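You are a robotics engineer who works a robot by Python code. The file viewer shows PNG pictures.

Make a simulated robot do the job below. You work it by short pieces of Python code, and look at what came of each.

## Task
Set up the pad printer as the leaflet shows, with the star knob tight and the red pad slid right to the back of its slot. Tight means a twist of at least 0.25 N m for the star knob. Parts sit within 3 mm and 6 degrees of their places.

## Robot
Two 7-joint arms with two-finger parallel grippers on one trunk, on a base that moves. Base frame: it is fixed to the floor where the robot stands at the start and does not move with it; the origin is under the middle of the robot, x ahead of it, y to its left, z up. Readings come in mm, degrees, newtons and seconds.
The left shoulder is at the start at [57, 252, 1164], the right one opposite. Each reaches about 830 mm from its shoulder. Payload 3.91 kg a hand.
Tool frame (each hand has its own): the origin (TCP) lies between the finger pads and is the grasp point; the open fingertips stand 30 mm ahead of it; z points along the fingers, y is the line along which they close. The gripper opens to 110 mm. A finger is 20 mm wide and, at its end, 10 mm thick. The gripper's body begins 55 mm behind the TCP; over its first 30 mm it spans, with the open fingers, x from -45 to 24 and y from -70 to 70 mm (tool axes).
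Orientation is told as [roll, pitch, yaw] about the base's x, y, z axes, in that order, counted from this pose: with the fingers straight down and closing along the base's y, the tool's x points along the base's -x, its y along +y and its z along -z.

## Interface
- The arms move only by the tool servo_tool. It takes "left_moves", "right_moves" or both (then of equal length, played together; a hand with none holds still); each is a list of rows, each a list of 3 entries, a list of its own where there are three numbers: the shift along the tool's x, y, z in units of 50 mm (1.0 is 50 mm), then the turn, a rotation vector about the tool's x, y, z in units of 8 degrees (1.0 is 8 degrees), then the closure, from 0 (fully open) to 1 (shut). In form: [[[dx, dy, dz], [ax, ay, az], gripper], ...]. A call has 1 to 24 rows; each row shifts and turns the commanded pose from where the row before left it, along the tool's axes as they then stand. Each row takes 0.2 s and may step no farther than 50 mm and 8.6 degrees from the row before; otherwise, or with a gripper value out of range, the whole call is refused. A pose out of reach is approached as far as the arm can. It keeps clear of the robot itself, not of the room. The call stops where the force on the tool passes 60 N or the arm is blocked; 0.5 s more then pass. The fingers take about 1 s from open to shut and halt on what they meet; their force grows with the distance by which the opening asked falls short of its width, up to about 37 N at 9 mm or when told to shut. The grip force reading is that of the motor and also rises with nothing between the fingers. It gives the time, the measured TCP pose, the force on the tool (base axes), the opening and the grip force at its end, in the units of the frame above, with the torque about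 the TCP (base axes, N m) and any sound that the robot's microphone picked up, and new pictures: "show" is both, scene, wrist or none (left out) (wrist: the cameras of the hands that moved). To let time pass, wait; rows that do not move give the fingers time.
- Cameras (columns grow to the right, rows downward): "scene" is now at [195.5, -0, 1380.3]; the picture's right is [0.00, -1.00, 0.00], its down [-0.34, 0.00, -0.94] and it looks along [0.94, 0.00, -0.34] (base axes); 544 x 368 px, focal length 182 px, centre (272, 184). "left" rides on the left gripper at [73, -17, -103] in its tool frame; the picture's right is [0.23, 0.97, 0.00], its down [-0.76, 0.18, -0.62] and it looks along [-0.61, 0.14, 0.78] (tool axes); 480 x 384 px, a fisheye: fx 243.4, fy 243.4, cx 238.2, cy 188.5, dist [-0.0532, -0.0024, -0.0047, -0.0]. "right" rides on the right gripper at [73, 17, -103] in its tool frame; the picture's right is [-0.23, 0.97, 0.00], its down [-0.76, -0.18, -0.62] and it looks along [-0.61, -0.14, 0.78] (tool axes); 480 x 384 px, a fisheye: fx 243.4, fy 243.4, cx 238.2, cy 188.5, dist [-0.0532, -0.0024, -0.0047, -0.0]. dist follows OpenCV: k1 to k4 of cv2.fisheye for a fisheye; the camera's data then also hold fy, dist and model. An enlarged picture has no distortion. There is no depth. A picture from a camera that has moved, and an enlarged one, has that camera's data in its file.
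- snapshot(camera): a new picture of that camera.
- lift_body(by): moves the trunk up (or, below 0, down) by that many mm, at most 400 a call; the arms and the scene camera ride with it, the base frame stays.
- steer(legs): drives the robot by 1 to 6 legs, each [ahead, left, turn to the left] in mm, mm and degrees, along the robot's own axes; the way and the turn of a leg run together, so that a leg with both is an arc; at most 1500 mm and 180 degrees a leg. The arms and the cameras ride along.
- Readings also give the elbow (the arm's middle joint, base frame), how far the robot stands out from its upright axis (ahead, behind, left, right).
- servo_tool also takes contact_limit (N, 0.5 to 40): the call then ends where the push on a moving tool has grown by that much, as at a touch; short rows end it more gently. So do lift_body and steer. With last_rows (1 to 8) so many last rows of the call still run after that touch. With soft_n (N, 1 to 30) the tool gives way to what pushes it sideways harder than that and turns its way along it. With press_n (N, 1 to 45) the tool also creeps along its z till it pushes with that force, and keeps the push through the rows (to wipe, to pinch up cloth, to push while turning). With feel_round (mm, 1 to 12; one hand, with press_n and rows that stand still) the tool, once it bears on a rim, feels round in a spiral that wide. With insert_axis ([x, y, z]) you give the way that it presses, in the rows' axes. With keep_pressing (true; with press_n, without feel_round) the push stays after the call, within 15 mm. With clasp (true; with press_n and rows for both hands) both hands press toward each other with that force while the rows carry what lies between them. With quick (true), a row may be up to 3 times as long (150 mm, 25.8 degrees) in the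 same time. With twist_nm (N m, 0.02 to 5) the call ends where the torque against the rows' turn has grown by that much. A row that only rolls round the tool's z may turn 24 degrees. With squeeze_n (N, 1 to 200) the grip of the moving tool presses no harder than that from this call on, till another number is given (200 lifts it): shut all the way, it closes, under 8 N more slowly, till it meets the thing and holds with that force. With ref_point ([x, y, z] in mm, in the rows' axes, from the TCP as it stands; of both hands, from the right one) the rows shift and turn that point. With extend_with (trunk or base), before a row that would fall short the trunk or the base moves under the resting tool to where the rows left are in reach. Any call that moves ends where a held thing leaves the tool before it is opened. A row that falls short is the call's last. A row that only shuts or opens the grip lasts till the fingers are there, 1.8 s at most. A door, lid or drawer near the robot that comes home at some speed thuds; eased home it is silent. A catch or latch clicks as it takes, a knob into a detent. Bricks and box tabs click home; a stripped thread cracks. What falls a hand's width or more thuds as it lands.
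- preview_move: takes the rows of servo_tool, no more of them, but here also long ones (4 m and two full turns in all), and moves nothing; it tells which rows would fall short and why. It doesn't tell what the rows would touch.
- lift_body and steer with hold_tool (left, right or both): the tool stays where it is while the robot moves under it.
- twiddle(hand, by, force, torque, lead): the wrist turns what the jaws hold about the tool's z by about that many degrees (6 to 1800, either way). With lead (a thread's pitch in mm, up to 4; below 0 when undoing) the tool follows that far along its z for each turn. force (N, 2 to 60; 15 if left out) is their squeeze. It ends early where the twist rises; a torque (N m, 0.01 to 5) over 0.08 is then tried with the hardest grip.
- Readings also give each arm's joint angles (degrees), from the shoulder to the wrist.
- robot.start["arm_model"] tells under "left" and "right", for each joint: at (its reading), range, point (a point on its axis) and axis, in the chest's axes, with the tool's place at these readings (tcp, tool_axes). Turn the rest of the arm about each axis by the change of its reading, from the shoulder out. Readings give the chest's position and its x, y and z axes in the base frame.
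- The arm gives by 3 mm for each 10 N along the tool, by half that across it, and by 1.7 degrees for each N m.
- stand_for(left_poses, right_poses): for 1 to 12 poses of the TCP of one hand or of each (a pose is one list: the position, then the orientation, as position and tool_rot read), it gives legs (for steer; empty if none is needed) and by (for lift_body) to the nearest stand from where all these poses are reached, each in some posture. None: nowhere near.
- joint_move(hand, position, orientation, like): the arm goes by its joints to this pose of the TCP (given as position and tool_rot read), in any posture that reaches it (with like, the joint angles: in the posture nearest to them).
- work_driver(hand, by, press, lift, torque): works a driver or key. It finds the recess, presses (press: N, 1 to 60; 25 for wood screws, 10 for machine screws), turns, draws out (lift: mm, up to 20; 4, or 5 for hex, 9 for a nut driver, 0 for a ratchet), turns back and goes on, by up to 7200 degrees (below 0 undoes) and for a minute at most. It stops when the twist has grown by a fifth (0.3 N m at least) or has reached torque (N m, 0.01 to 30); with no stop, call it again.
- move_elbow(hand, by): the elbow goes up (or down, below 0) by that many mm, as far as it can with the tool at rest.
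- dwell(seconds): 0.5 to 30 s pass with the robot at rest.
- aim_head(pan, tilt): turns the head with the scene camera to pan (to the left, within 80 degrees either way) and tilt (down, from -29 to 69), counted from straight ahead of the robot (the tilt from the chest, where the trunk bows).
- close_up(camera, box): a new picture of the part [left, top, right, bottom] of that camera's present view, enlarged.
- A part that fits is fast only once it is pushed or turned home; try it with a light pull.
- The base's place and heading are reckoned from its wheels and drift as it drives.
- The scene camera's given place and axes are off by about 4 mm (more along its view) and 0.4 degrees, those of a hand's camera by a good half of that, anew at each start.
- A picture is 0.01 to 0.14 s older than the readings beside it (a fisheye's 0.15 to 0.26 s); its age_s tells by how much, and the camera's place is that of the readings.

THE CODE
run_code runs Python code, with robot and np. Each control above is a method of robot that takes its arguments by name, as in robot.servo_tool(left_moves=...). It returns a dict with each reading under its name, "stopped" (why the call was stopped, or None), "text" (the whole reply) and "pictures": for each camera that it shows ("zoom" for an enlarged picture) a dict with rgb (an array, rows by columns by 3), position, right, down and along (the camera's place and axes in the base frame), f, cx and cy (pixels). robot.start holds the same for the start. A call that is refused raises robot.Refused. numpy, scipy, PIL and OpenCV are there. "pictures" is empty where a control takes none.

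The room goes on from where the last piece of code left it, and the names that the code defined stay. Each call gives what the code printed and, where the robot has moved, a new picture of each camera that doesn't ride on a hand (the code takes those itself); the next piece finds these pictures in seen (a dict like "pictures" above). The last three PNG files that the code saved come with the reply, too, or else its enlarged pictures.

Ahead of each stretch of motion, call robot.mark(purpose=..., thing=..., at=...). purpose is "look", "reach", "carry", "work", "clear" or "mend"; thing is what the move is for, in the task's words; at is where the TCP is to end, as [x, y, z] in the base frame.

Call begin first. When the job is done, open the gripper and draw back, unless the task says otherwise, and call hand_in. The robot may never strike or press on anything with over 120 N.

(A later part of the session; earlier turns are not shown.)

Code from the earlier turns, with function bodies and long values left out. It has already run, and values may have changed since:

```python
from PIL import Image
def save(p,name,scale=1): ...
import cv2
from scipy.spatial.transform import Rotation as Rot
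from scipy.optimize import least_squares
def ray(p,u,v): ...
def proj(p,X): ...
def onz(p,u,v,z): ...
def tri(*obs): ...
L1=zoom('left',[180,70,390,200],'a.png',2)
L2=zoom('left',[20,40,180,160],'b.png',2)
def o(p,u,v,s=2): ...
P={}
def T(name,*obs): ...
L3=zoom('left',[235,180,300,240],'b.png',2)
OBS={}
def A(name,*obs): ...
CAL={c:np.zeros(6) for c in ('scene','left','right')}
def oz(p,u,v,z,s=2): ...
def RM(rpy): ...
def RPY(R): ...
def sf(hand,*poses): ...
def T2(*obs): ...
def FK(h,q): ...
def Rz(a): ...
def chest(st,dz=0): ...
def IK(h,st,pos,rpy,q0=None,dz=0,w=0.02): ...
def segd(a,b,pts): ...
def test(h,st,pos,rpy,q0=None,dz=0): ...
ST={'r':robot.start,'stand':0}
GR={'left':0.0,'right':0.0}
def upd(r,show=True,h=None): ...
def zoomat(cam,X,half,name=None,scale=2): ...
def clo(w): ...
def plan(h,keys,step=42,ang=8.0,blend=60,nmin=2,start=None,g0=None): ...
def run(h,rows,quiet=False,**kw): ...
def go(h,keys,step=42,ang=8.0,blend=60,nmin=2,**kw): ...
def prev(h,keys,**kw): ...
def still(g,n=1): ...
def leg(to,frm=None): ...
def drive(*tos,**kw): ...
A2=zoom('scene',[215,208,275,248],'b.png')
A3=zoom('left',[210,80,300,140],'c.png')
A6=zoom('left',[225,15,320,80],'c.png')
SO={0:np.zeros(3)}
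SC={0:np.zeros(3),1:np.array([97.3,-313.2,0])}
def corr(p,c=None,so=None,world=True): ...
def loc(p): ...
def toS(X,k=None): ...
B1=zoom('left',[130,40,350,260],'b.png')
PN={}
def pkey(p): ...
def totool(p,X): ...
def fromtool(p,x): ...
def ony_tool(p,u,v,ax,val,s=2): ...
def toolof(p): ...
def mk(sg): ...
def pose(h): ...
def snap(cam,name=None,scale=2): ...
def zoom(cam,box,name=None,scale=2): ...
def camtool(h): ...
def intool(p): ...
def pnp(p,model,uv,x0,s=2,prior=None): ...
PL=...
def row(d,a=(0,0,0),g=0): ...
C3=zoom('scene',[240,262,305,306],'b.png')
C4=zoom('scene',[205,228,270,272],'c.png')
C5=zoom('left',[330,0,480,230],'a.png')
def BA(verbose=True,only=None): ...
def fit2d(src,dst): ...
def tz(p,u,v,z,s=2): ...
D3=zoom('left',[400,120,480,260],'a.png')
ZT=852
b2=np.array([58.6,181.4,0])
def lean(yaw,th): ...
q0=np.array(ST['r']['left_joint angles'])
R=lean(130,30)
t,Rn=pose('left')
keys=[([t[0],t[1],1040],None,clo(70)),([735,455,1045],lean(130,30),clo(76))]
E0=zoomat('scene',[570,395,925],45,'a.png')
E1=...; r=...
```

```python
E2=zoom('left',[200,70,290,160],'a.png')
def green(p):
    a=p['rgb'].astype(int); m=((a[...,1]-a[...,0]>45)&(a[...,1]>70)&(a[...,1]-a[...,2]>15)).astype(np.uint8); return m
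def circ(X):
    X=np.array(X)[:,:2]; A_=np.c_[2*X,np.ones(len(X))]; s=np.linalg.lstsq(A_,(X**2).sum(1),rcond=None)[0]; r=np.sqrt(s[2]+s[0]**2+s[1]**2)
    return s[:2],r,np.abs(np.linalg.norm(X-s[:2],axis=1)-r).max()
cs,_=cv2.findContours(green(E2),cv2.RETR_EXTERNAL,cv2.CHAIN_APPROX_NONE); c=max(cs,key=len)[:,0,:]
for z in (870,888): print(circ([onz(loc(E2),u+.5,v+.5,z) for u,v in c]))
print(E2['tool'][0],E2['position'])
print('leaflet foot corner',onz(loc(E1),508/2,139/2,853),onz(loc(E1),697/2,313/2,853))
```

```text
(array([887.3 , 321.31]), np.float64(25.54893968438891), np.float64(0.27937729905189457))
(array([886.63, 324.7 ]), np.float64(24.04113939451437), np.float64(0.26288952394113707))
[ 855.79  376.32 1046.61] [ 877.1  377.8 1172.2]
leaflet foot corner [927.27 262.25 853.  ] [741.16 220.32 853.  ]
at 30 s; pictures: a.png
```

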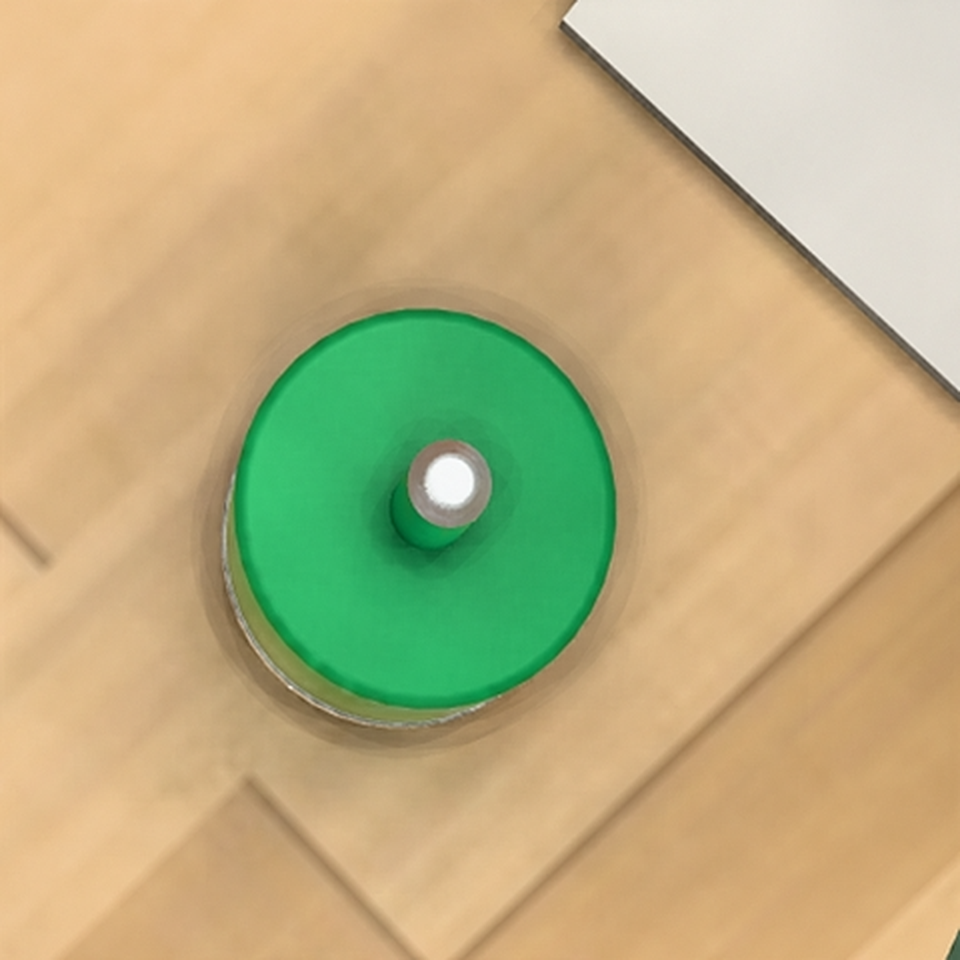

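```python
RC=lean(130,30)
tgt=np.array([880,329,876+42.])-18*RC[:,2]
keys=[(tgt+[-6,10,45],RC),(tgt,None)]
prev('left',keys,step=30,blend=30)
r=run('left',plan('left',keys,step=30,blend=30)+still(GR['left'],2))
E3=zoom('left',[150,60,330,240],'a.png')
cs,_=cv2.findContours(green(E3),cv2.RETR_EXTERNAL,cv2.CHAIN_APPROX_NONE); c=max(cs,key=len)[:,0,:]
for z in (884,888,892): print(circ([onz(loc(E3),u+.5,v+.5,z) for u,v in c]))
print(E3['tool'][0],RPY(E3['tool'][1]),E3['position'])
```

```text
6 rows: every row is in reach
t: 31.4
left_position: [871.1, 339.3, 932.3]
left_tool_rot: [-0.4, 30.2, 129.8]
left_contact_force: [0.3, -0.3, 0.3]
left_mean force: [0.2, -0.23, -0.28]
left_torque: [0.03, -0.02, 0.01]
left_gripper_width: 75.7
left_gripper_force: 0.0
left_joint angles: [114.2, 34.3, -102.7, 61.4, -69.5, 51.5, -29.7]
left_elbow: [524.2, 521.3, 1156.0]
left joints allow a turn about the tool's z of: [140.0, -220.0]
robot x, y, heading: [175.1, 105.1, -0.2]
chest position: [215.0, 106.0, 1169.4]
(array([873.78, 332.24]), np.float64(24.228535071085034), np.float64(0.26345143214289024))
(array([874.14, 332.47]), np.float64(23.68372883869365), np.float64(0.25752742638217896))
(array([874.51, 332.69]), np.float64(23.138922606229194), np.float64(0.25160342055143303))
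[871.24 339.68 933.28] [ -0.41  30.09 129.75] [ 891.1  341.3 1059.1]
at 31 s; pictures: scene, a.png
```

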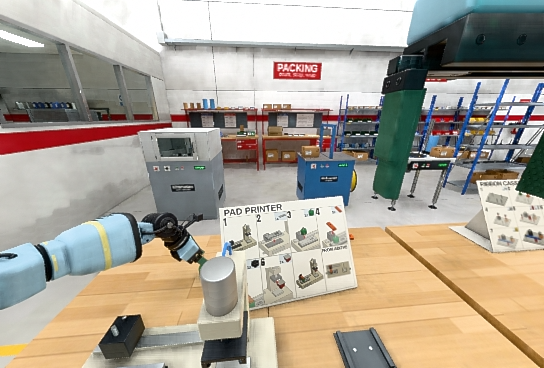

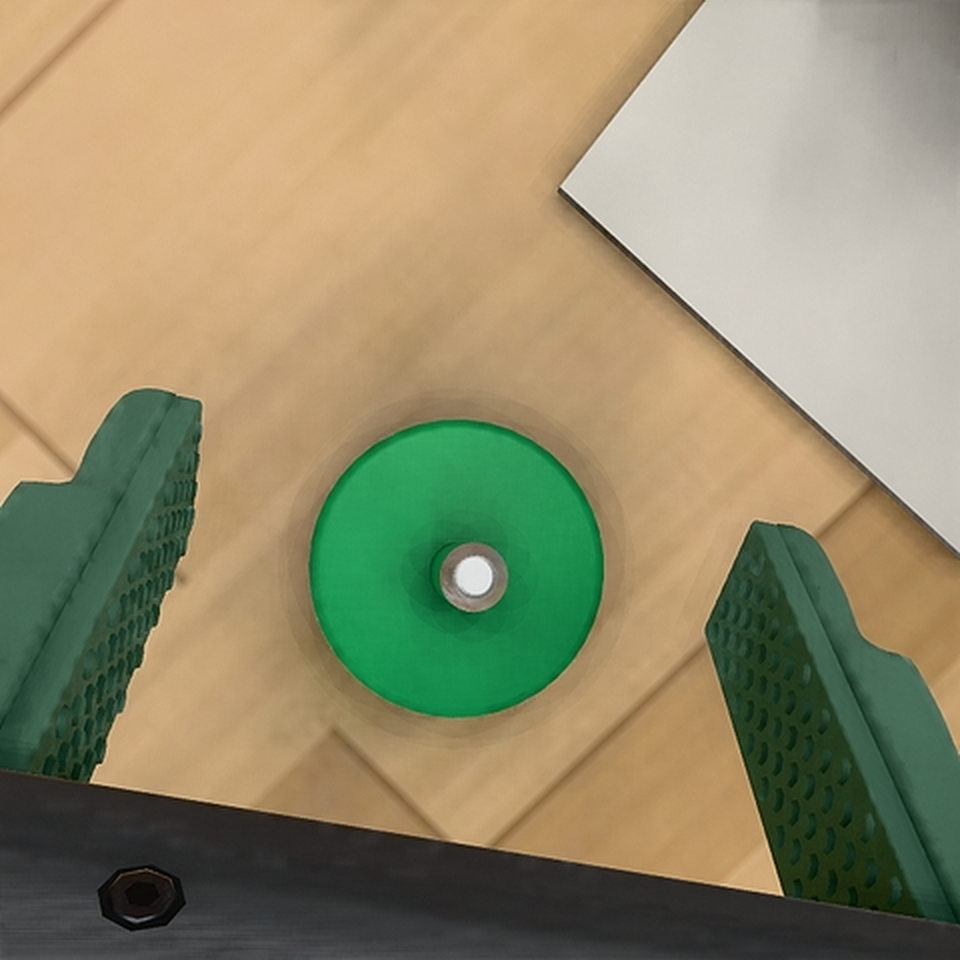

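```python
tgt=np.array([874.1,332.5,874.5])-RC@np.array([0,1,18.])
robot.mark(purpose='reach',thing='green ink cup',at=[float(x) for x in tgt])
keys=[(tgt+[0,0,20],RC,clo(70)),(tgt,None,clo(64))]
r=run('left',plan('left',keys,step=16,blend=12)+still(clo(64)),contact_limit=10,quiet=True); print(r['stopped'],r['left_position'],r['left_contact_force'])
if not r['stopped']: r=run('left',still(1,2))
E4=zoom('left',[150,60,330,240],'a.png'); print(E4['tool'][0],RPY(E4['tool'][1]))
```

```text
None [868.6, 338.6, 890.7] [-0.1, 0.1, 0.2]
t: 35.0
left_position: [868.6, 338.6, 890.8]
left_tool_rot: [0.1, 30.3, 130.0]
left_contact_force: [0.2, -0.1, 1.5]
left_mean force: [-0.17, -0.32, 0.01]
left_torque: [-0.04, 0.0, 0.03]
left_gripper_width: 47.3
left_gripper_force: 36.7
left_joint angles: [109.8, 33.4, -102.3, 59.4, -69.7, 48.4, -31.7]
left_elbow: [528.7, 516.2, 1130.7]
left joints allow a turn about the tool's z of: [140.0, -220.0]
robot x, y, heading: [175.1, 105.1, -0.2]
chest position: [215.1, 106.1, 1169.4]
[868.25 338.43 892.29] [  0.11  30.21 130.04]
at 35 s; pictures: scene, a.png
```

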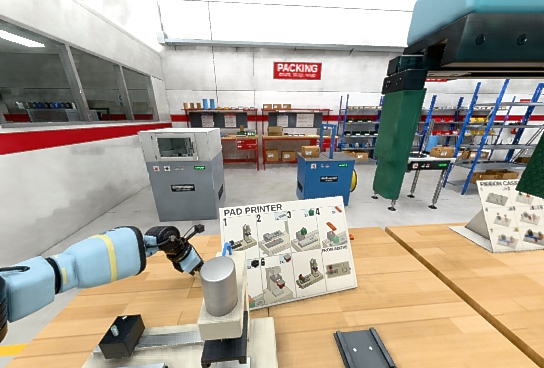

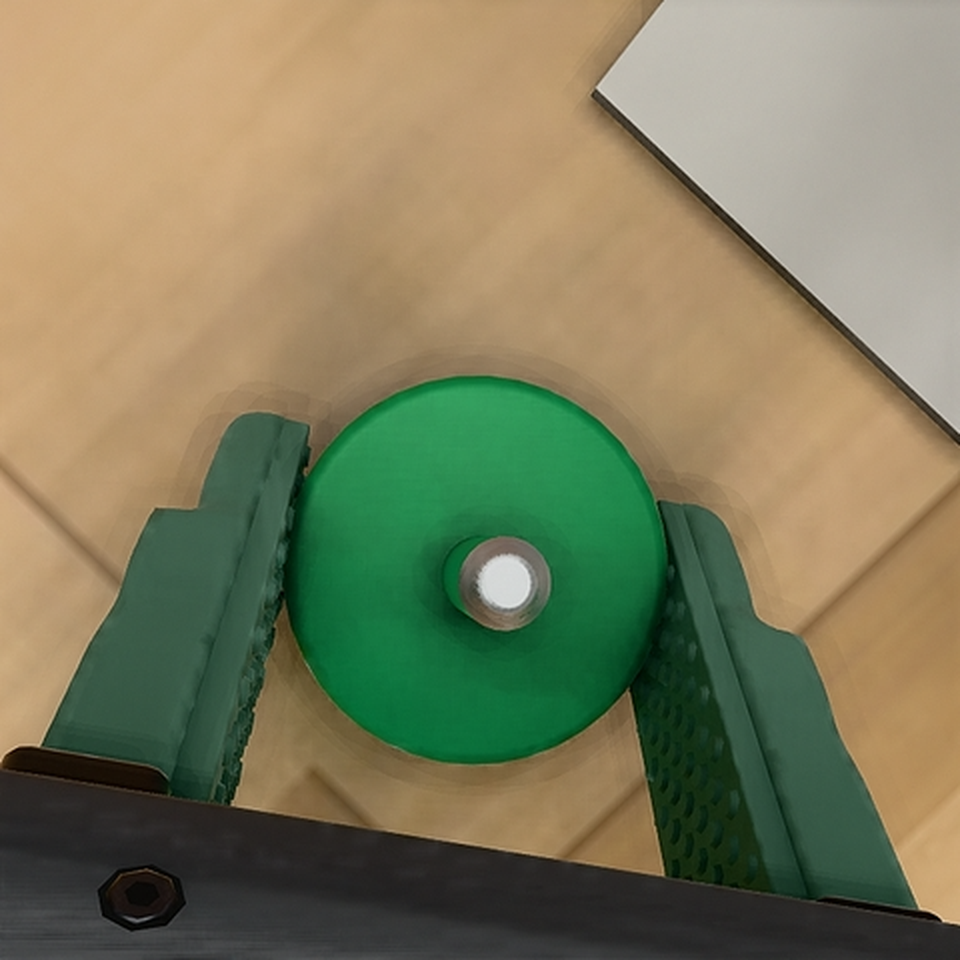

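```python
cs,_=cv2.findContours(green(E4),cv2.RETR_EXTERNAL,cv2.CHAIN_APPROX_NONE)
pts=[(480,376),(380,397),(300,490),(288,590),(330,705),(400,752),(470,764),(560,742),(625,695),(666,560),(640,470),(570,401)]
for z in (884,886,888): print(circ([onz(loc(E4),u/2,v/2,z) for u,v in pts]))
cc,_,_=circ([onz(loc(E4),u/2,v/2,886.5) for u,v in pts])
print('stem',onz(loc(E4),504/2,582/2,912))
cup_t=totool(E4,[cc[0],cc[1],852.5]); print('cup bottom in tool',cup_t)
ring=[(449,529),(347,606),(449,691),(550,612),(385,545),(520,553),(375,663),(520,668)]
c_,r_,e_=circ([onz(corr(B1),u/2,v/2,872.1) for u,v in ring]); print(c_,r_,e_,np.linalg.norm(c_-P['holeL'][:2]))
dR=np.linalg.norm(c_-P['holeL'][:2])
ev=P['pinL']-(P['pinRF']+P['pinRB'])/2; ev[2]=0; ev/=np.linalg.norm(ev); eu=np.array([ev[1],-ev[0],0])
ringW=P['pinL']-dR*ev; ringW[2]=922.4; print(ringW,'stud',(P['stud']-ringW)@eu,(P['stud']-ringW)@ev,'pin',(P['bpin']-ringW)@eu,(P['bpin']-ringW)@ev)
print('bar holes',[oz(A2,u,v,862.5) for u,v in ((717,333),(481,333),(381,332))])
RP=lean(125,30.2)
tgt=toS(ringW,2)+[0,0,10]-RP@cup_t; print(tgt)
t,_=pose('left')
keys=[(t+[-8,14,150],None),([tgt[0],tgt[1],1062],RP),(tgt,None)]
prev('left',keys,step=38,blend=42)
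```

```text
(array([872.52, 331.54]), np.float64(24.6716618116023), np.float64(0.6028677336693704))
(array([872.74, 331.69]), np.float64(24.310927715624473), np.float64(0.5940529668302545))
(array([872.96, 331.84]), np.float64(23.950193619622308), np.float64(0.5852381999675487))
stem [873.48 332.03 912.  ]
cup bottom in tool [-13.05   0.76  38.44]
[650.82 -78.48] 25.315042874542115 0.5231492548113756 37.5711867441771
[556.21 424.83 922.4 ] stud 63.18363439189971 -2.7094158614286434 pin 90.89593360188469 -2.78644393224959
bar holes [array([1091.63, -246.3 ,  862.5 ]), array([1092.34, -180.25,  862.5 ]), array([1093.14, -152.18,  862.5 ])]
[551.3  422.51 972.19]
16 rows: every row is in reach
at 35 s; pictures: scene
```

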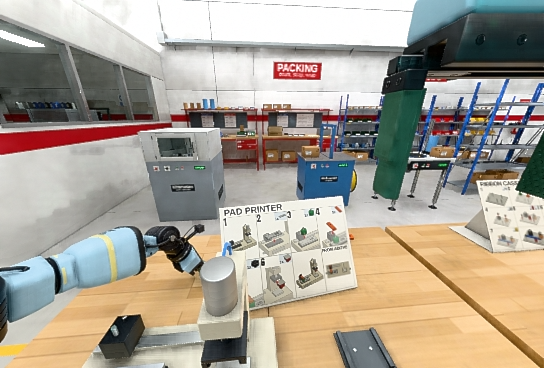

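```python
def rect(p,uv,model,k=8,size=(-85,-35,85,35)):
    dst=np.float32([[(m[0]-size[0])*k,(m[1]-size[1])*k] for m in model])
    H,_=cv2.findHomography(np.float32(uv)/2-0.5,dst-0.5,0)
    return cv2.warpPerspective(p['rgb'],H,((size[2]-size[0])*k,(size[3]-size[1])*k),flags=cv2.INTER_CUBIC),H
mod=list(PL.values())
ims=[]
for p,uv in ((A3,[(741,584),(173,455),(163,602),(809,464),(135,398),(124,647),(753,704)]),(B1,[(420,724),(644,228),(466,180),(510,762),(721,191),(412,105),(316,730)]),(E0,[(174,461),(841,489),(878,316),(47,628),(876,548),(933,260),(202,321)])):
    im,H=rect(p,uv,mod); ims.append(im)
    g=im.mean(2); yy,xx=np.mgrid[:g.shape[0],:g.shape[1]]; X=(xx+.5)/8-85; Y=(yy+.5)/8-35
    rr_=np.hypot(X+27,Y); m=(rr_>21)&(rr_<29.5)&(np.abs(Y)<27.5)&(g<cv2.medianBlur(g.astype(np.uint8),41)*0.65)
    print(circ(np.c_[X[m],Y[m]]))
Image.fromarray(np.vstack(ims)).resize((1020,1260)).save('a.png')
```

```text
(array([-27.67,  -0.37]), np.float64(25.067428551815414), np.float64(0.9160573593080201))
(array([-28.09,  -0.01]), np.float64(25.093280140865687), np.float64(0.9806717018739839))
(array([-27.78,  -0.12]), np.float64(25.03001825766679), np.float64(0.7669773880666533))
at 35 s; pictures: a.png
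```

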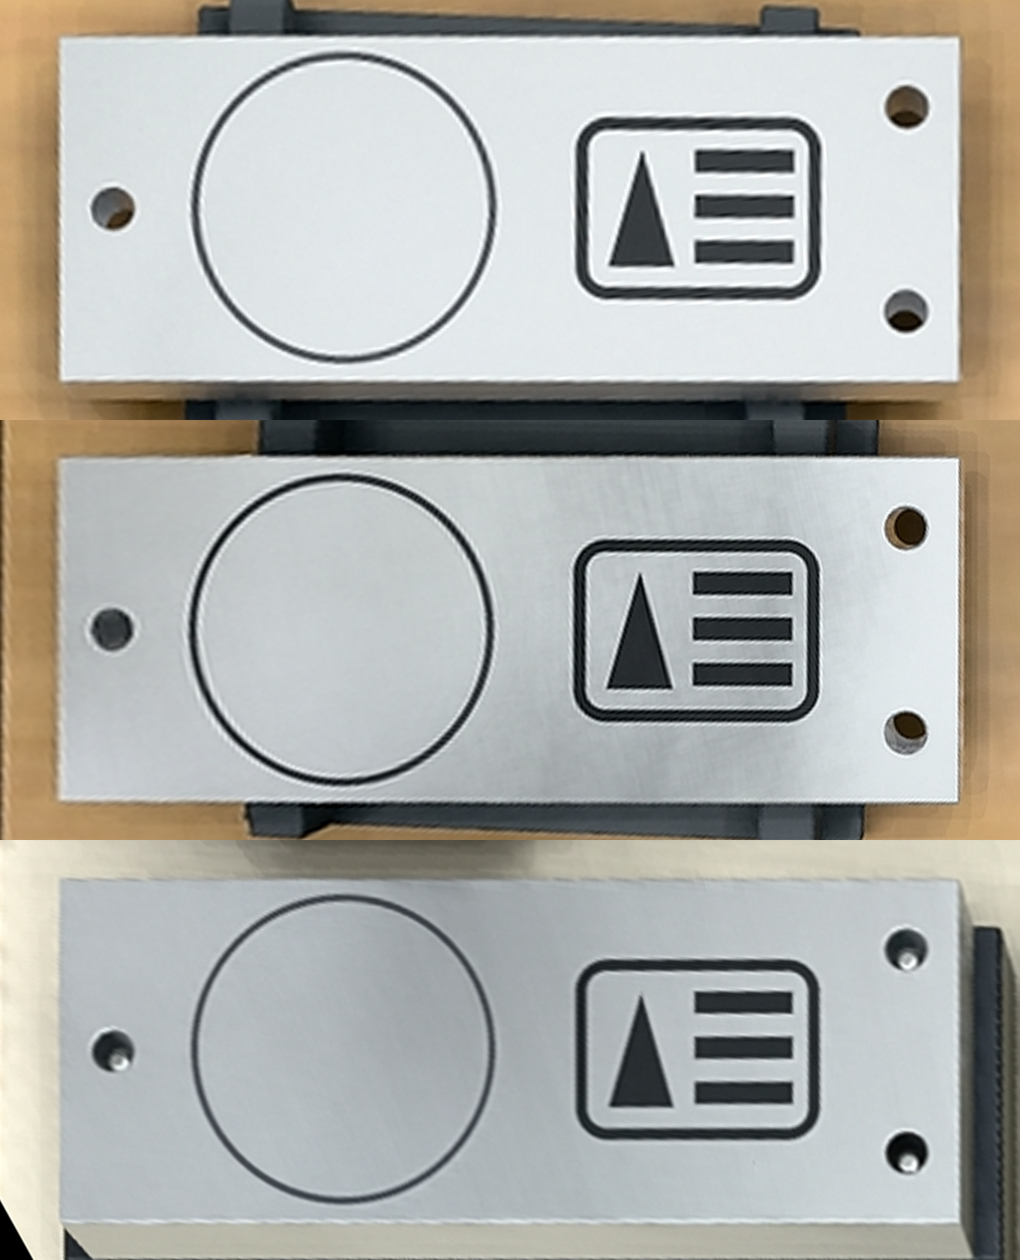

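```python
ringW=P['pinL']-38.1*ev; ringW[2]=922.4
tgt=toS(ringW-1*ev-1*eu,2)+[0,0,12]-RP@cup_t; print(tgt)
t,_=pose('left')
keys=[(t+[-8,14,150],None),([tgt[0],tgt[1],1062],RP),(tgt,None)]
robot.mark(purpose='carry',thing='green ink cup',at=[float(tgt[0]),float(tgt[1]),float(tgt[2]-12)])
r=run('left',plan('left',keys,step=38,blend=42)+still(1,2))
F0=snap('left','a.png')
F1=zoom('left',[110,20,390,250],'b.png'); print(F1['tool'][0],RPY(F1['tool'][1]))
```

```text
[550.43 420.91 974.19]
t: 38.7
left_position: [549.2, 421.2, 974.1]
left_tool_rot: [0.2, 30.2, 125.1]
left_contact_force: [0.6, 0.5, -1.3]
left_mean force: [0.16, -0.22, -1.67]
left_torque: [0.0, 0.01, -0.02]
left_gripper_width: 47.3
left_gripper_force: 36.6
left_joint angles: [126.8, 91.8, -107.4, 135.6, -87.1, 57.3, -13.1]
left_elbow: [254.1, 693.8, 1158.0]
left joints allow a turn about the tool's z of: [160.0, -180.0]
robot x, y, heading: [175.1, 105.1, -0.2]
chest position: [215.1, 106.2, 1169.6]
[549.69 422.41 974.29] [  0.1   30.19 124.92]
at 39 s; pictures: scene, a.png, b.png
```

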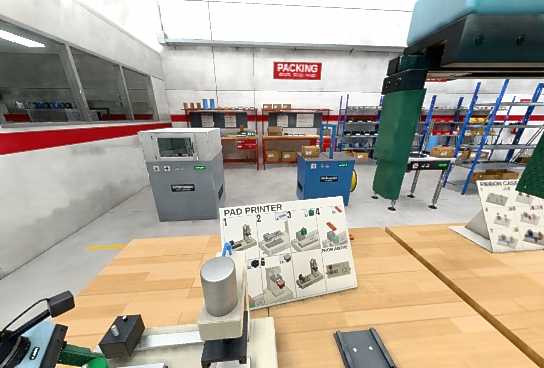

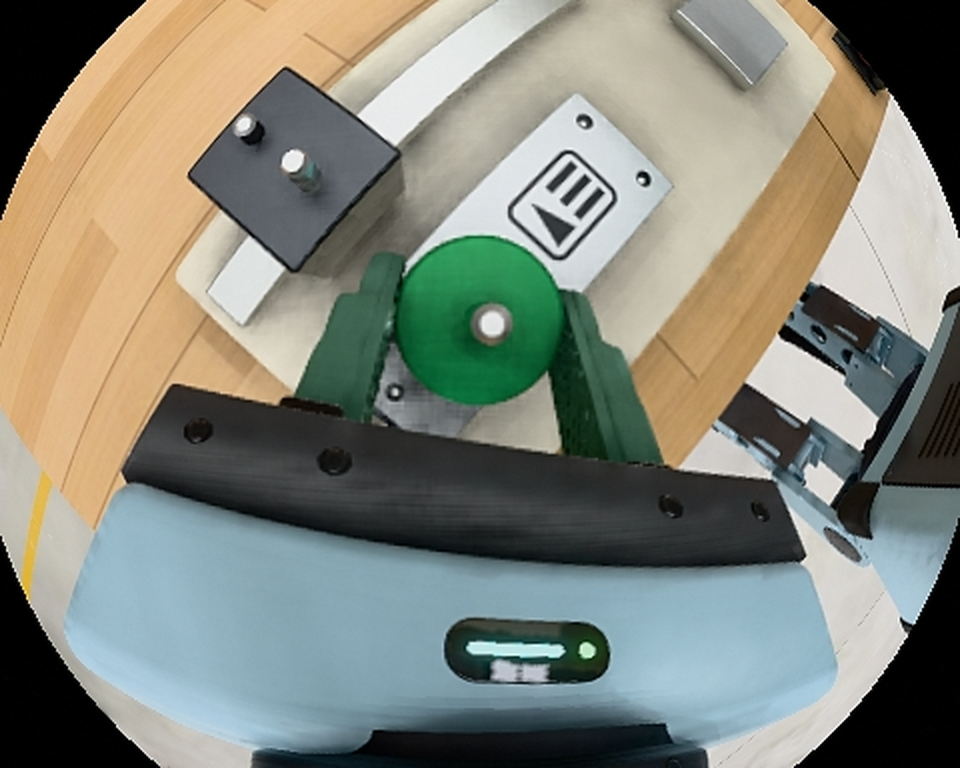

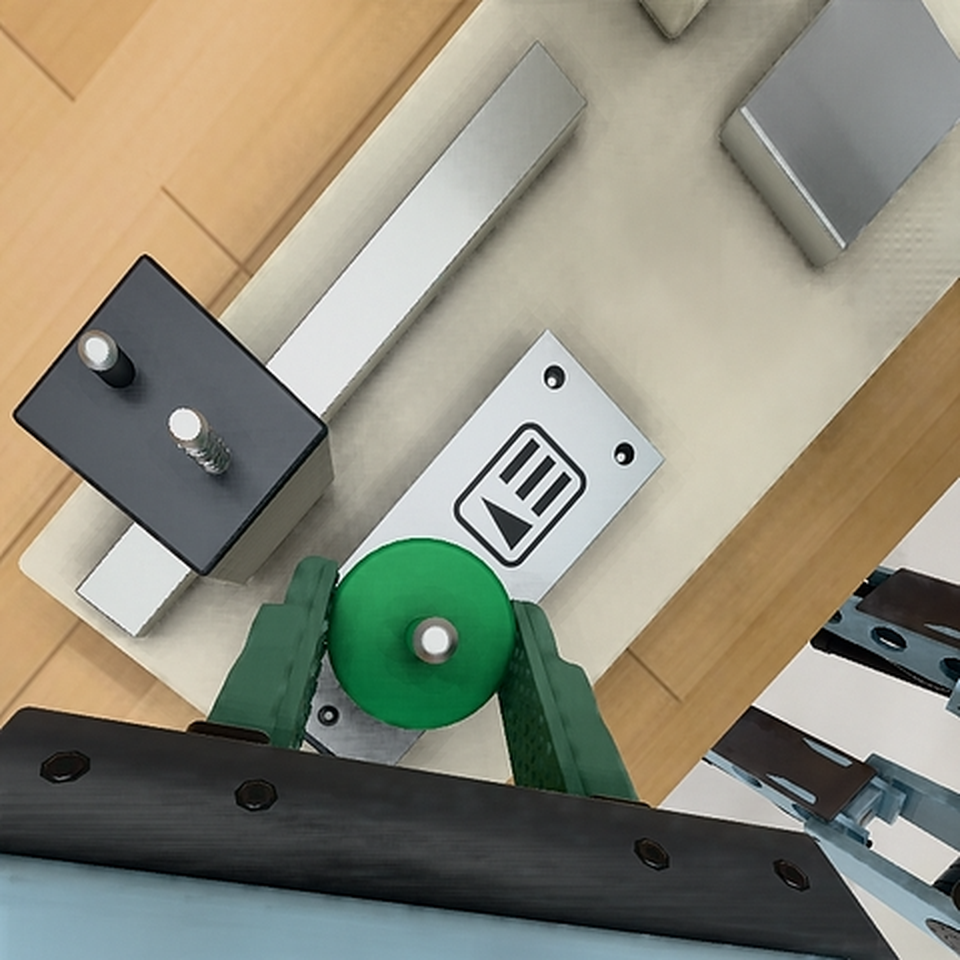

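```python
F2=zoom('left',[88,28,208,142],'a.png')
F3=zoom('left',[180,35,345,215],'b.png')
F4=zoom('scene',[318,256,358,283],'c.png')
```

```text
at 39 s; pictures: a.png, b.png, c.png
```

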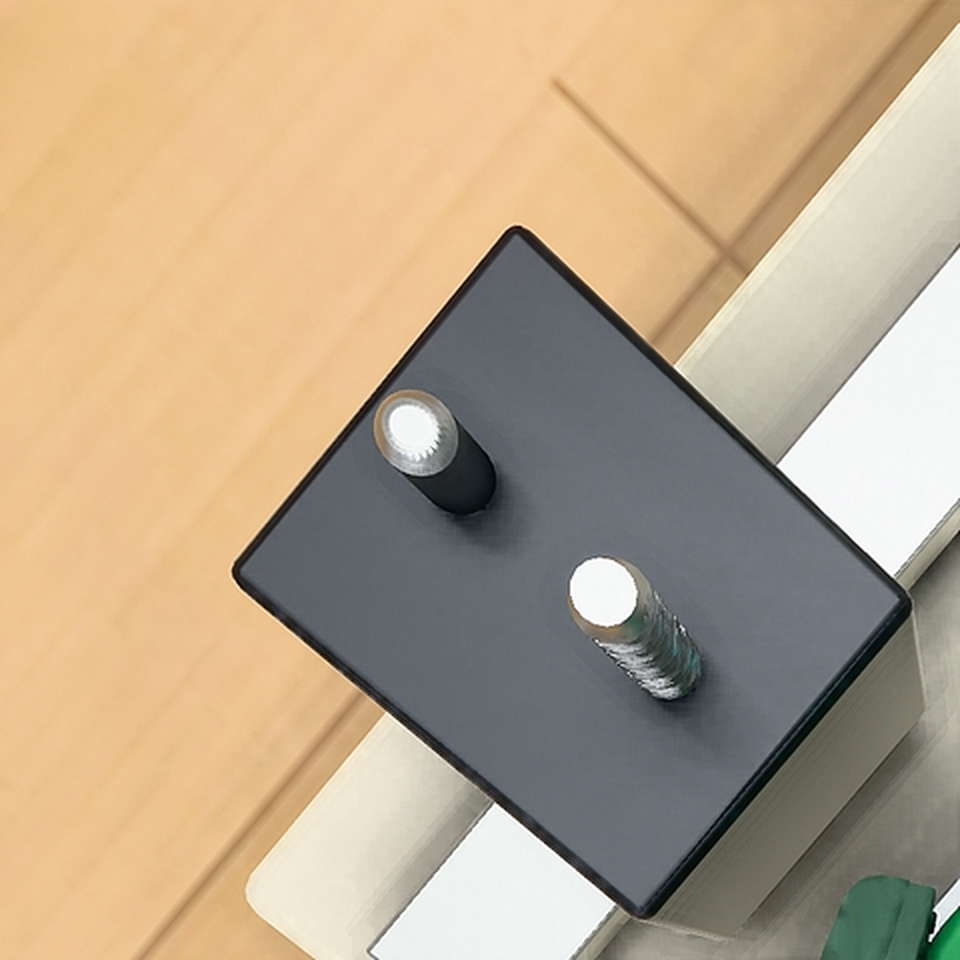

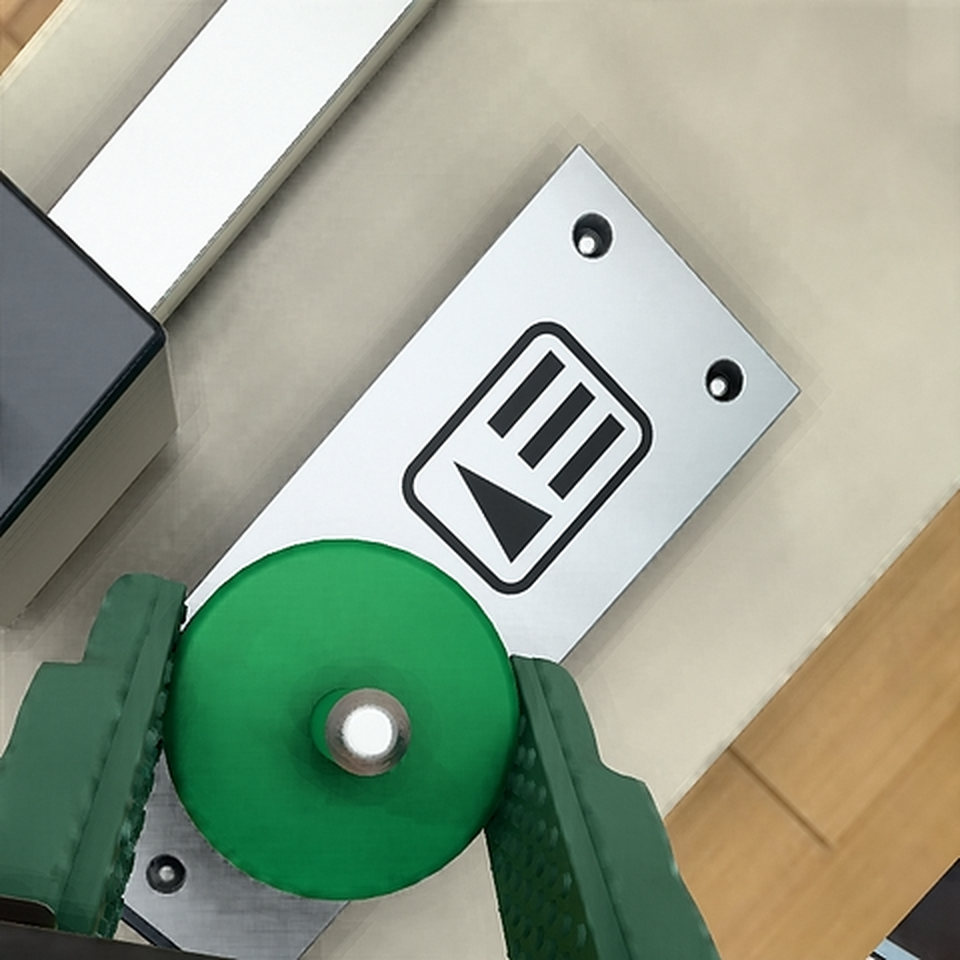

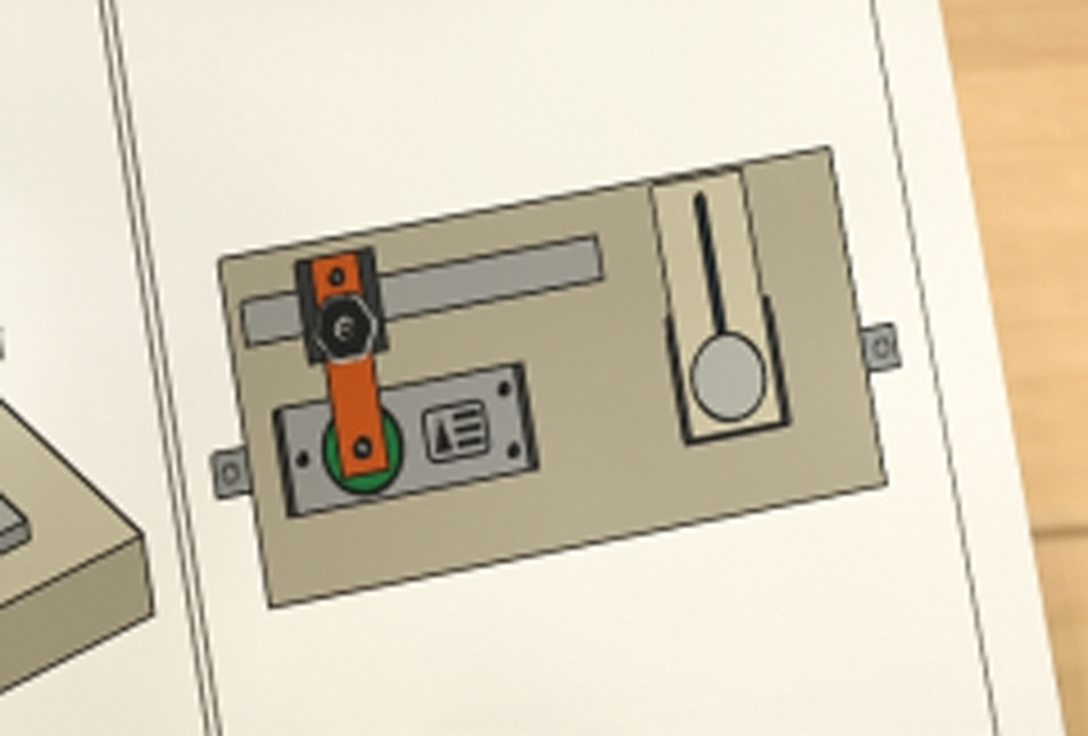

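```python
H,_=cv2.findHomography(np.float32([(219,257),(831,146),(887,485),(271,607)]),np.float32([(0,0),(400,0),(400,220),(0,220)]))
pp=cv2.perspectiveTransform(np.float32([[(303,459),(504,388),(514,451),(362,447),(345,327),(337,277)]]),H)[0]; print(pp)
sx=132.6/((pp[1,0]+pp[2,0])/2-pp[0,0]); sy=34/(pp[2,1]-pp[1,1]); c0=np.array([pp[0,0],(pp[0,1]*2+pp[1,1]+pp[2,1])/4])
print(sx,sy,(pp-c0)*[sx,-sx])
A('pinL',o(F3,167,873)); A('pinRF',o(F3,719,386)); A('pinRB',o(F3,587,243))
A('stud',o(F2,603,592)); A('bpin',o(F2,412,427))
A('blkBR',o(F2,517,226)); A('blkFR',o(F2,911,601)); A('blkFL',o(F2,643,919))
SO[3]=SO[2].copy()
BA(only=['pinL','pinRF','pinRB','stud','bpin','blkFR','blkFL','blkBR','bedFR'])
ev=P['pinL']-(P['pinRF']+P['pinRB'])/2; ev[2]=0; ev/=np.linalg.norm(ev); eu=np.array([ev[1],-ev[0],0])
def uv(X): d=np.array(X)-P['pinL']; return np.array([d@eu,d@ev,X[2]])
for n in ('pinRF','pinRB','stud','bpin','blkFR','blkFL','blkBR'): print(n,uv(P[n]))
def cpn(p): return corr(p,CAL[p['cam']]+PN.get(pkey(p),0))
print('holes',[uv(onz(cpn(F3),u/2,v/2,922.4)) for u,v in ((166,874),(724,380),(593,235))])
print('stud base',uv(onz(cpn(F2),669/2,665/2,962)),'pin base',uv(onz(cpn(F2),461/2,480/2,962)))
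pts=[(338,539),(240,565),(180,640),(167,730),(200,820),(270,882),(350,900),(430,880),(487,825),(520,720),(505,640),(440,570)]
for z in (967,969,971): c_,r_,e_=circ([onz(cpn(F3),u/2,v/2,z) for u,v in pts]); print(uv([*c_,z]),r_,e_)
print('stem',uv(onz(cpn(F3),368/2,731/2,994)))
```

```text
[[ 33.28 133.77]
 [165.42 113.68]
 [165.54 153.76]
 [ 70.95 133.34]
 [ 71.69  57.52]
 [ 71.43  25.68]]
1.0030547 0.84835714 [[  0.    -0.03]
 [132.54  20.13]
 [132.66 -20.07]
 [ 37.78   0.41]
 [ 38.53  76.46]
 [ 38.26 108.39]]
{'scene': array([ 2.45, -0.72,  0.12,  0.09,  0.1 ,  0.06]), 'left': array([-0.26,  2.09, -2.87,  0.09,  0.11,  0.  ]), 'right': array([ 1.52, -1.73,  1.59,  0.02,  0.04, -0.08])} {0: array([0., 0., 0.]), 1: array([ 2.65, -4.95,  0.07]), 2: array([2.34, 5.41, 0.44]), 3: array([4.82, 3.68, 0.46])} 94.79175536353202
pinL [553.01 461.68 921.08] [0.3, 0.2, 0.2, 0.4, 0.2, 0.7]
pinRF [547.82 328.87 921.25] [0.2, 0.3, 0.2, 0.6, 0.9, 0.1, 0.2]
pinRB [581.77 331.91 921.19] [0.7, 0.6, 0.3, 0.7, 0.7, 0.0]
stud [621.87 429.67 983.73] [0.1, 0.5, 0.2, 0.7, 0.8, 0.4]
bpin [649.37 431.96 971.68] [0.2, 0.4, 1.0, 1.3, 0.4, 0.3]
blkFR [608.78 404.34 961.03] [0.8, 1.7, 0.5, 0.5, 1.3, 0.9]
blkFL [604.33 451.97 960.88] [0.5, 1.1, 1.1, 0.5, 0.7, 0.6]
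blkBR [662.01 409.38 961.04] [0.3, 0.9, 0.5, 0.8, 0.8, 0.2]
bedFR [537.41 314.05 914.59] [0.1, 0.9, 1.2, 1.8, 1.2]
pinRF [ -17.04 -131.81  921.25]
pinRB [  17.04 -131.82  921.19]
stud [ 65.72 -38.03 983.73]
bpin [ 93.32 -38.22 971.68]
blkFR [ 50.42 -62.1  961.03]
blkFL [ 50.24 -14.26 960.88]
blkBR [103.89 -61.84 961.04]
holes [array([  0.26,  -0.19, 922.4 ]), array([ -16.84, -132.62,  922.4 ]), array([  17.16, -132.83,  922.4 ])]
stud base [ 65.04 -38.06 962.  ] pin base [ 92.41 -37.98 962.  ]
[ -0.89 -39.61 967.  ] 24.372537937633084 0.6624586703350985
[ -0.64 -39.5  969.  ] 24.01287442838913 0.6526828229902257
[ -0.39 -39.38 971.  ] 23.65321091913695 0.6429069756534389
stem [  0.18 -38.98 994.  ]
at 39 s; pictures: none, as the robot has not moved
```

```python
t,R=pose('left')
dw=0.2*eu+1.2*ev
def wrow(R,d,g): return row(R.T@np.array(d,float),g=g)
rows=[wrow(R,dw+[0,0,-3],1),wrow(R,[0,0,-3],1),wrow(R,[0,0,-2.5],1)]+[wrow(R,[0,0,-1.5],1)]*5+still(1,1)
r=run('left',rows,contact_limit=5)
F5=zoom('left',[180,35,345,215],'b.png'); print(F5['tool'][0],RPY(F5['tool'][1]))
```

```text
t: 40.6
left_position: [550.4, 420.9, 963.0]
left_tool_rot: [0.1, 30.2, 125.1]
left_contact_force: [-0.9, 0.4, 0.3]
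left_torque: [0.03, 0.01, -0.01]
left_gripper_width: 47.3
left_gripper_force: 36.8
left_joint angles: [125.3, 91.6, -108.1, 135.2, -88.5, 55.6, -13.3]
left_elbow: [254.5, 691.6, 1154.6]
left joints allow a turn about the tool's z of: [160.0, -180.0]
robot x, y, heading: [175.1, 105.1, -0.2]
chest position: [215.0, 106.1, 1169.5]
stopped in row 7 (left hand): the force on the tool changed by as much as was asked; the commanded pose now lies on the row's line, as far along as the tool got
[550.09 420.6  964.64] [ -0.01  30.3  124.96]
at 41 s; pictures: scene, b.png
```

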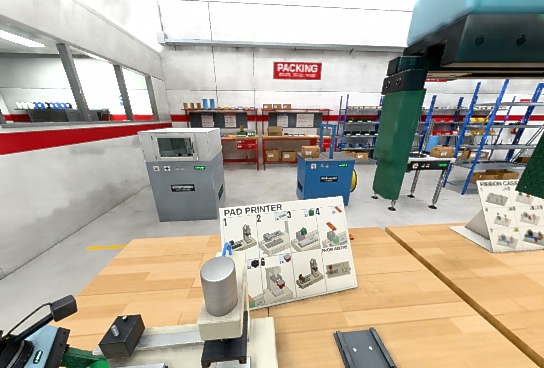

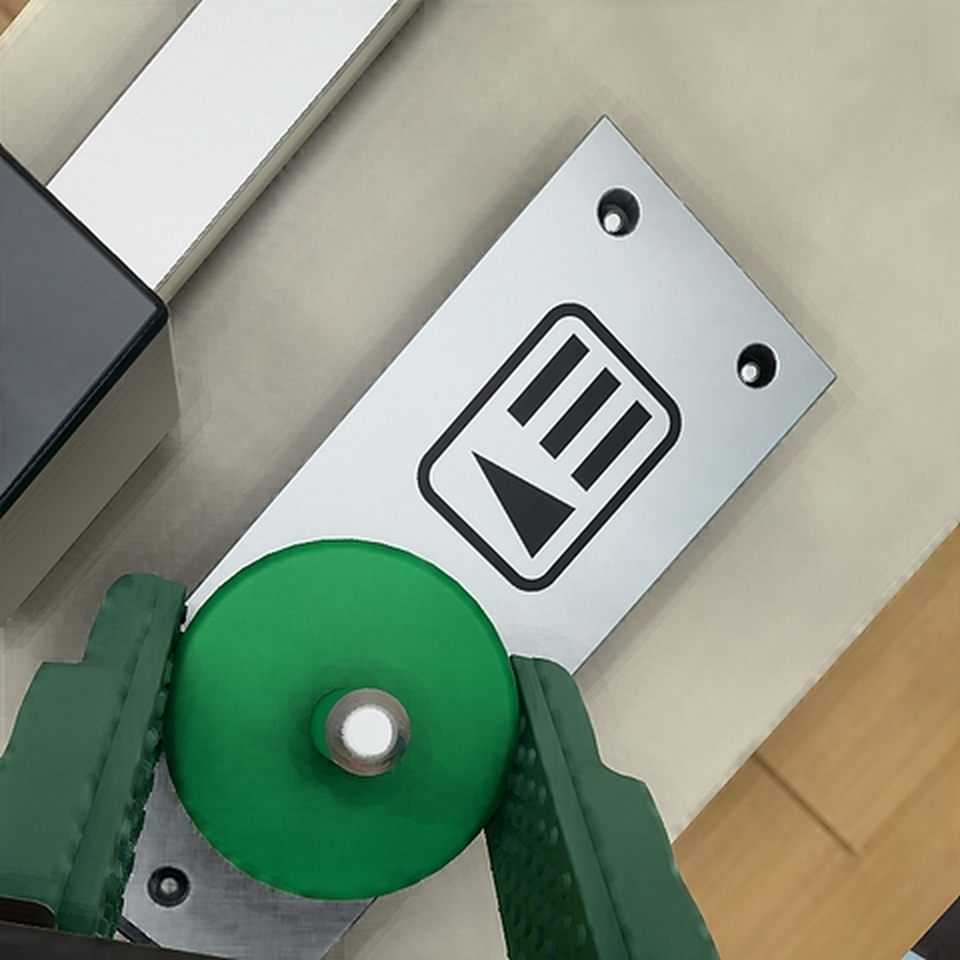

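```python
def pnp2(p,model,uvs,x0,s=2):
    q=intool(p); model=np.array(model,float); uvs=np.array(uvs,float)/s
    def f(x):
        X=Rot.from_rotvec(x[3:]).apply(model)+x[:3]
        return (np.array([proj(q,a) for a in X])-uvs).ravel()
    so=least_squares(f,x0); return so.x,np.abs(so.fun).max()
def camin(p,x):
    q=intool(p); Rm=Rot.from_rotvec(x[3:]).as_matrix(); q=dict(q); q['position']=Rm.T@(q['position']-x[:3])
    for k in ('right','down','along'): q[k]=Rm.T@q[k]
    return q
# printer frame: u back, v left, z up, origin under the plate's single hole, on the plate's top
PM=dict(holeL=[0,0,0],holeRF=[-17,-132,0],holeRB=[17,-132,0],plFR=[-28.5,-141,0],plBR=[28.5,-141,0])
def init(p):
    t,R=p['tool']; Rm=R.T@Rz(4.7); return np.r_[R.T@(np.array([548,455,924])-t),Rot.from_matrix(Rm).as_rotvec()]
for p,uvs in ((F3,[(166,874),(724,380),(593,235),(801,390),(580,144)]),(F5,[(168,886),(757,366),(619,212),(838,377),(604,114)])):
    x,e=pnp2(p,list(PM.values()),uvs,init(p)); q=camin(p,x); print('cam',q['position'],e)
    z=q['position'][2]-131
    c_,r_,e_=circ([onz(q,u/2,v/2,z) for u,v in pts]); print(z,c_,r_,'stem',onz(q,368/2,731/2,z+25),onz(q,368/2,731/2,z+28))
```

```text
cam [ 15.07 -28.99 178.57] 0.5649468577499306
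47.56533437265156 [ -0.83 -38.3 ] 23.572281414728106 stem [ -0.05 -37.37  72.57] [  0.38 -37.14  75.57]
cam [ 16.16 -34.32 171.16] 1.0898671587682998
40.16186646036422 [  0.19 -39.7 ] 23.518808862178528 stem [  1.   -39.62  65.16] [  1.42 -39.47  68.16]
at 41 s; pictures: none, as the robot has not moved
```

```python
def campose(p,obs,yaw0=4.7,o0=(548,455,924),tilt=0.12,s=2):
    """camera in the printer frame, from (model point, pixel) pairs, with the tilt held near the reading"""
    q0=loc(p); M=Rz(-yaw0); pos=M@(q0['position']-np.array(o0)); Rc=M@np.array([q0['right'],q0['down'],q0['along']]).T
    def cam(x):
        q=dict(q0); q['position']=pos+x[:3]; q['right'],q['down'],q['along']=(Rot.from_rotvec(np.radians(x[3:])).as_matrix()@Rc).T; return q
    def f(x):
        q=cam(x); return np.r_[np.concatenate([(proj(q,X)-np.array(u)/s)/0.6 for X,u in obs]),x[3:5]/tilt]
    so=least_squares(f,np.zeros(6)); return cam(so.x),so.x,(so.fun[:-2]*.6).round(1)
for p,uvs in ((F3,[(166,874),(724,380),(593,235),(801,390),(580,144)]),(F5,[(168,886),(757,366),(619,212),(838,377),(604,114)])):
    q,x,e=campose(p,list(zip(PM.values(),uvs))); print('cam',q['position'],x,e)
    z=q['position'][2]-133
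    c_,r_,e_=circ([onz(q,u/2,v/2,z) for u,v in pts]); print(z,c_,r_,'stem',onz(q,368/2,731/2,z+22),onz(q,368/2,731/2,z+25))
```

```text
cam [ 15.64 -31.4  179.52] [-3.35  0.7   0.41 -0.01 -0.01  0.11] [-0.   0.   0.1  0.3 -0.4  0.5 -0.2 -0.5  0.4 -0.3]
46.523411795419435 [ -0.87 -39.15] 23.917084567802352 stem [ -0.49 -38.8   68.52] [ -0.05 -38.6   71.52]
cam [ 16.   -31.13 169.87] [-2.95  2.67  0.35  0.01 -0.01  0.01] [-0.3  0.3 -0.1  0.  -0.4  0.4 -0.5 -1.   1.2  0.3]
36.867205911224545 [ -0.18 -38.93] 23.90493330145034 stem [  0.14 -38.57  58.87] [  0.57 -38.37  61.87]
at 41 s; pictures: none, as the robot has not moved
```

```python
q=test('right',(275,-140,45),[1091,-200,883],[0,0,-91])
q=test('right',(275,-140,45),[1085,-205,960],[0,0,-91],q)
q=test('right',(275,-140,45),[880,-270,1180],[0,0,-60],q)
t,R=pose('left')
keys=[(t+[-3,5,85],None,clo(60)),([600,320,1265],[0,0,70],clo(64))]
prev('left',keys,blend=45)
robot.mark(purpose='clear',thing='green ink cup',at=[600,320,1265])
r=run('left',still(clo(58),2),quiet=True); print(r['left_gripper_width'],r['left_contact_force'])
G0=zoom('left',[180,35,345,215],'a.png')
r=run('left',plan('left',keys,blend=45)+still(clo(64),1))
G1=snap('left','b.png')
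G2=zoomat('left',[585,420,960],45,'c.png')
```

```text
right (275, -140, 45) [1091, -200, 883] [0, 0, -91] err 0.0 q [ 117.   58. -118.   48.  -71.   72.  -58.] elb [ 824. -329. 1159.] d 609 cyl 446 leaf 113
right (275, -140, 45) [1085, -205, 960] [0, 0, -91] err 0.0 q [ 128.   62. -118.   55.  -75.   81.  -54.] elb [ 818. -354. 1192.] d 596 cyl 446 leaf 125
right (275, -140, 45) [880, -270, 1180] [0, 0, -60] err 0.0 q [ 44. 117.  -6. 105. -61.  98. -64.] elb [ 688. -505. 1314.] d 438 cyl 446 leaf 300
12 rows: every row is in reach
58.3 [-0.8, 0.8, 0.2]
t: 44.3
left_position: [602.8, 321.2, 1264.0]
left_tool_rot: [0.2, -0.2, 70.1]
left_contact_force: [-0.2, 0.2, 0.6]
left_torque: [0.0, 0.01, -0.04]
left_gripper_width: 63.7
left_gripper_force: 0.0
left_joint angles: [150.0, 41.1, -86.4, 95.9, -58.3, 112.9, -47.6]
left_elbow: [453.5, 554.2, 1320.2]
left joints allow a turn about the tool's z of: [120.0, -230.0]
robot x, y, heading: [175.0, 105.1, -0.2]
chest position: [215.0, 106.2, 1169.7]
at 44 s; pictures: scene, a.png, b.png, c.png
```

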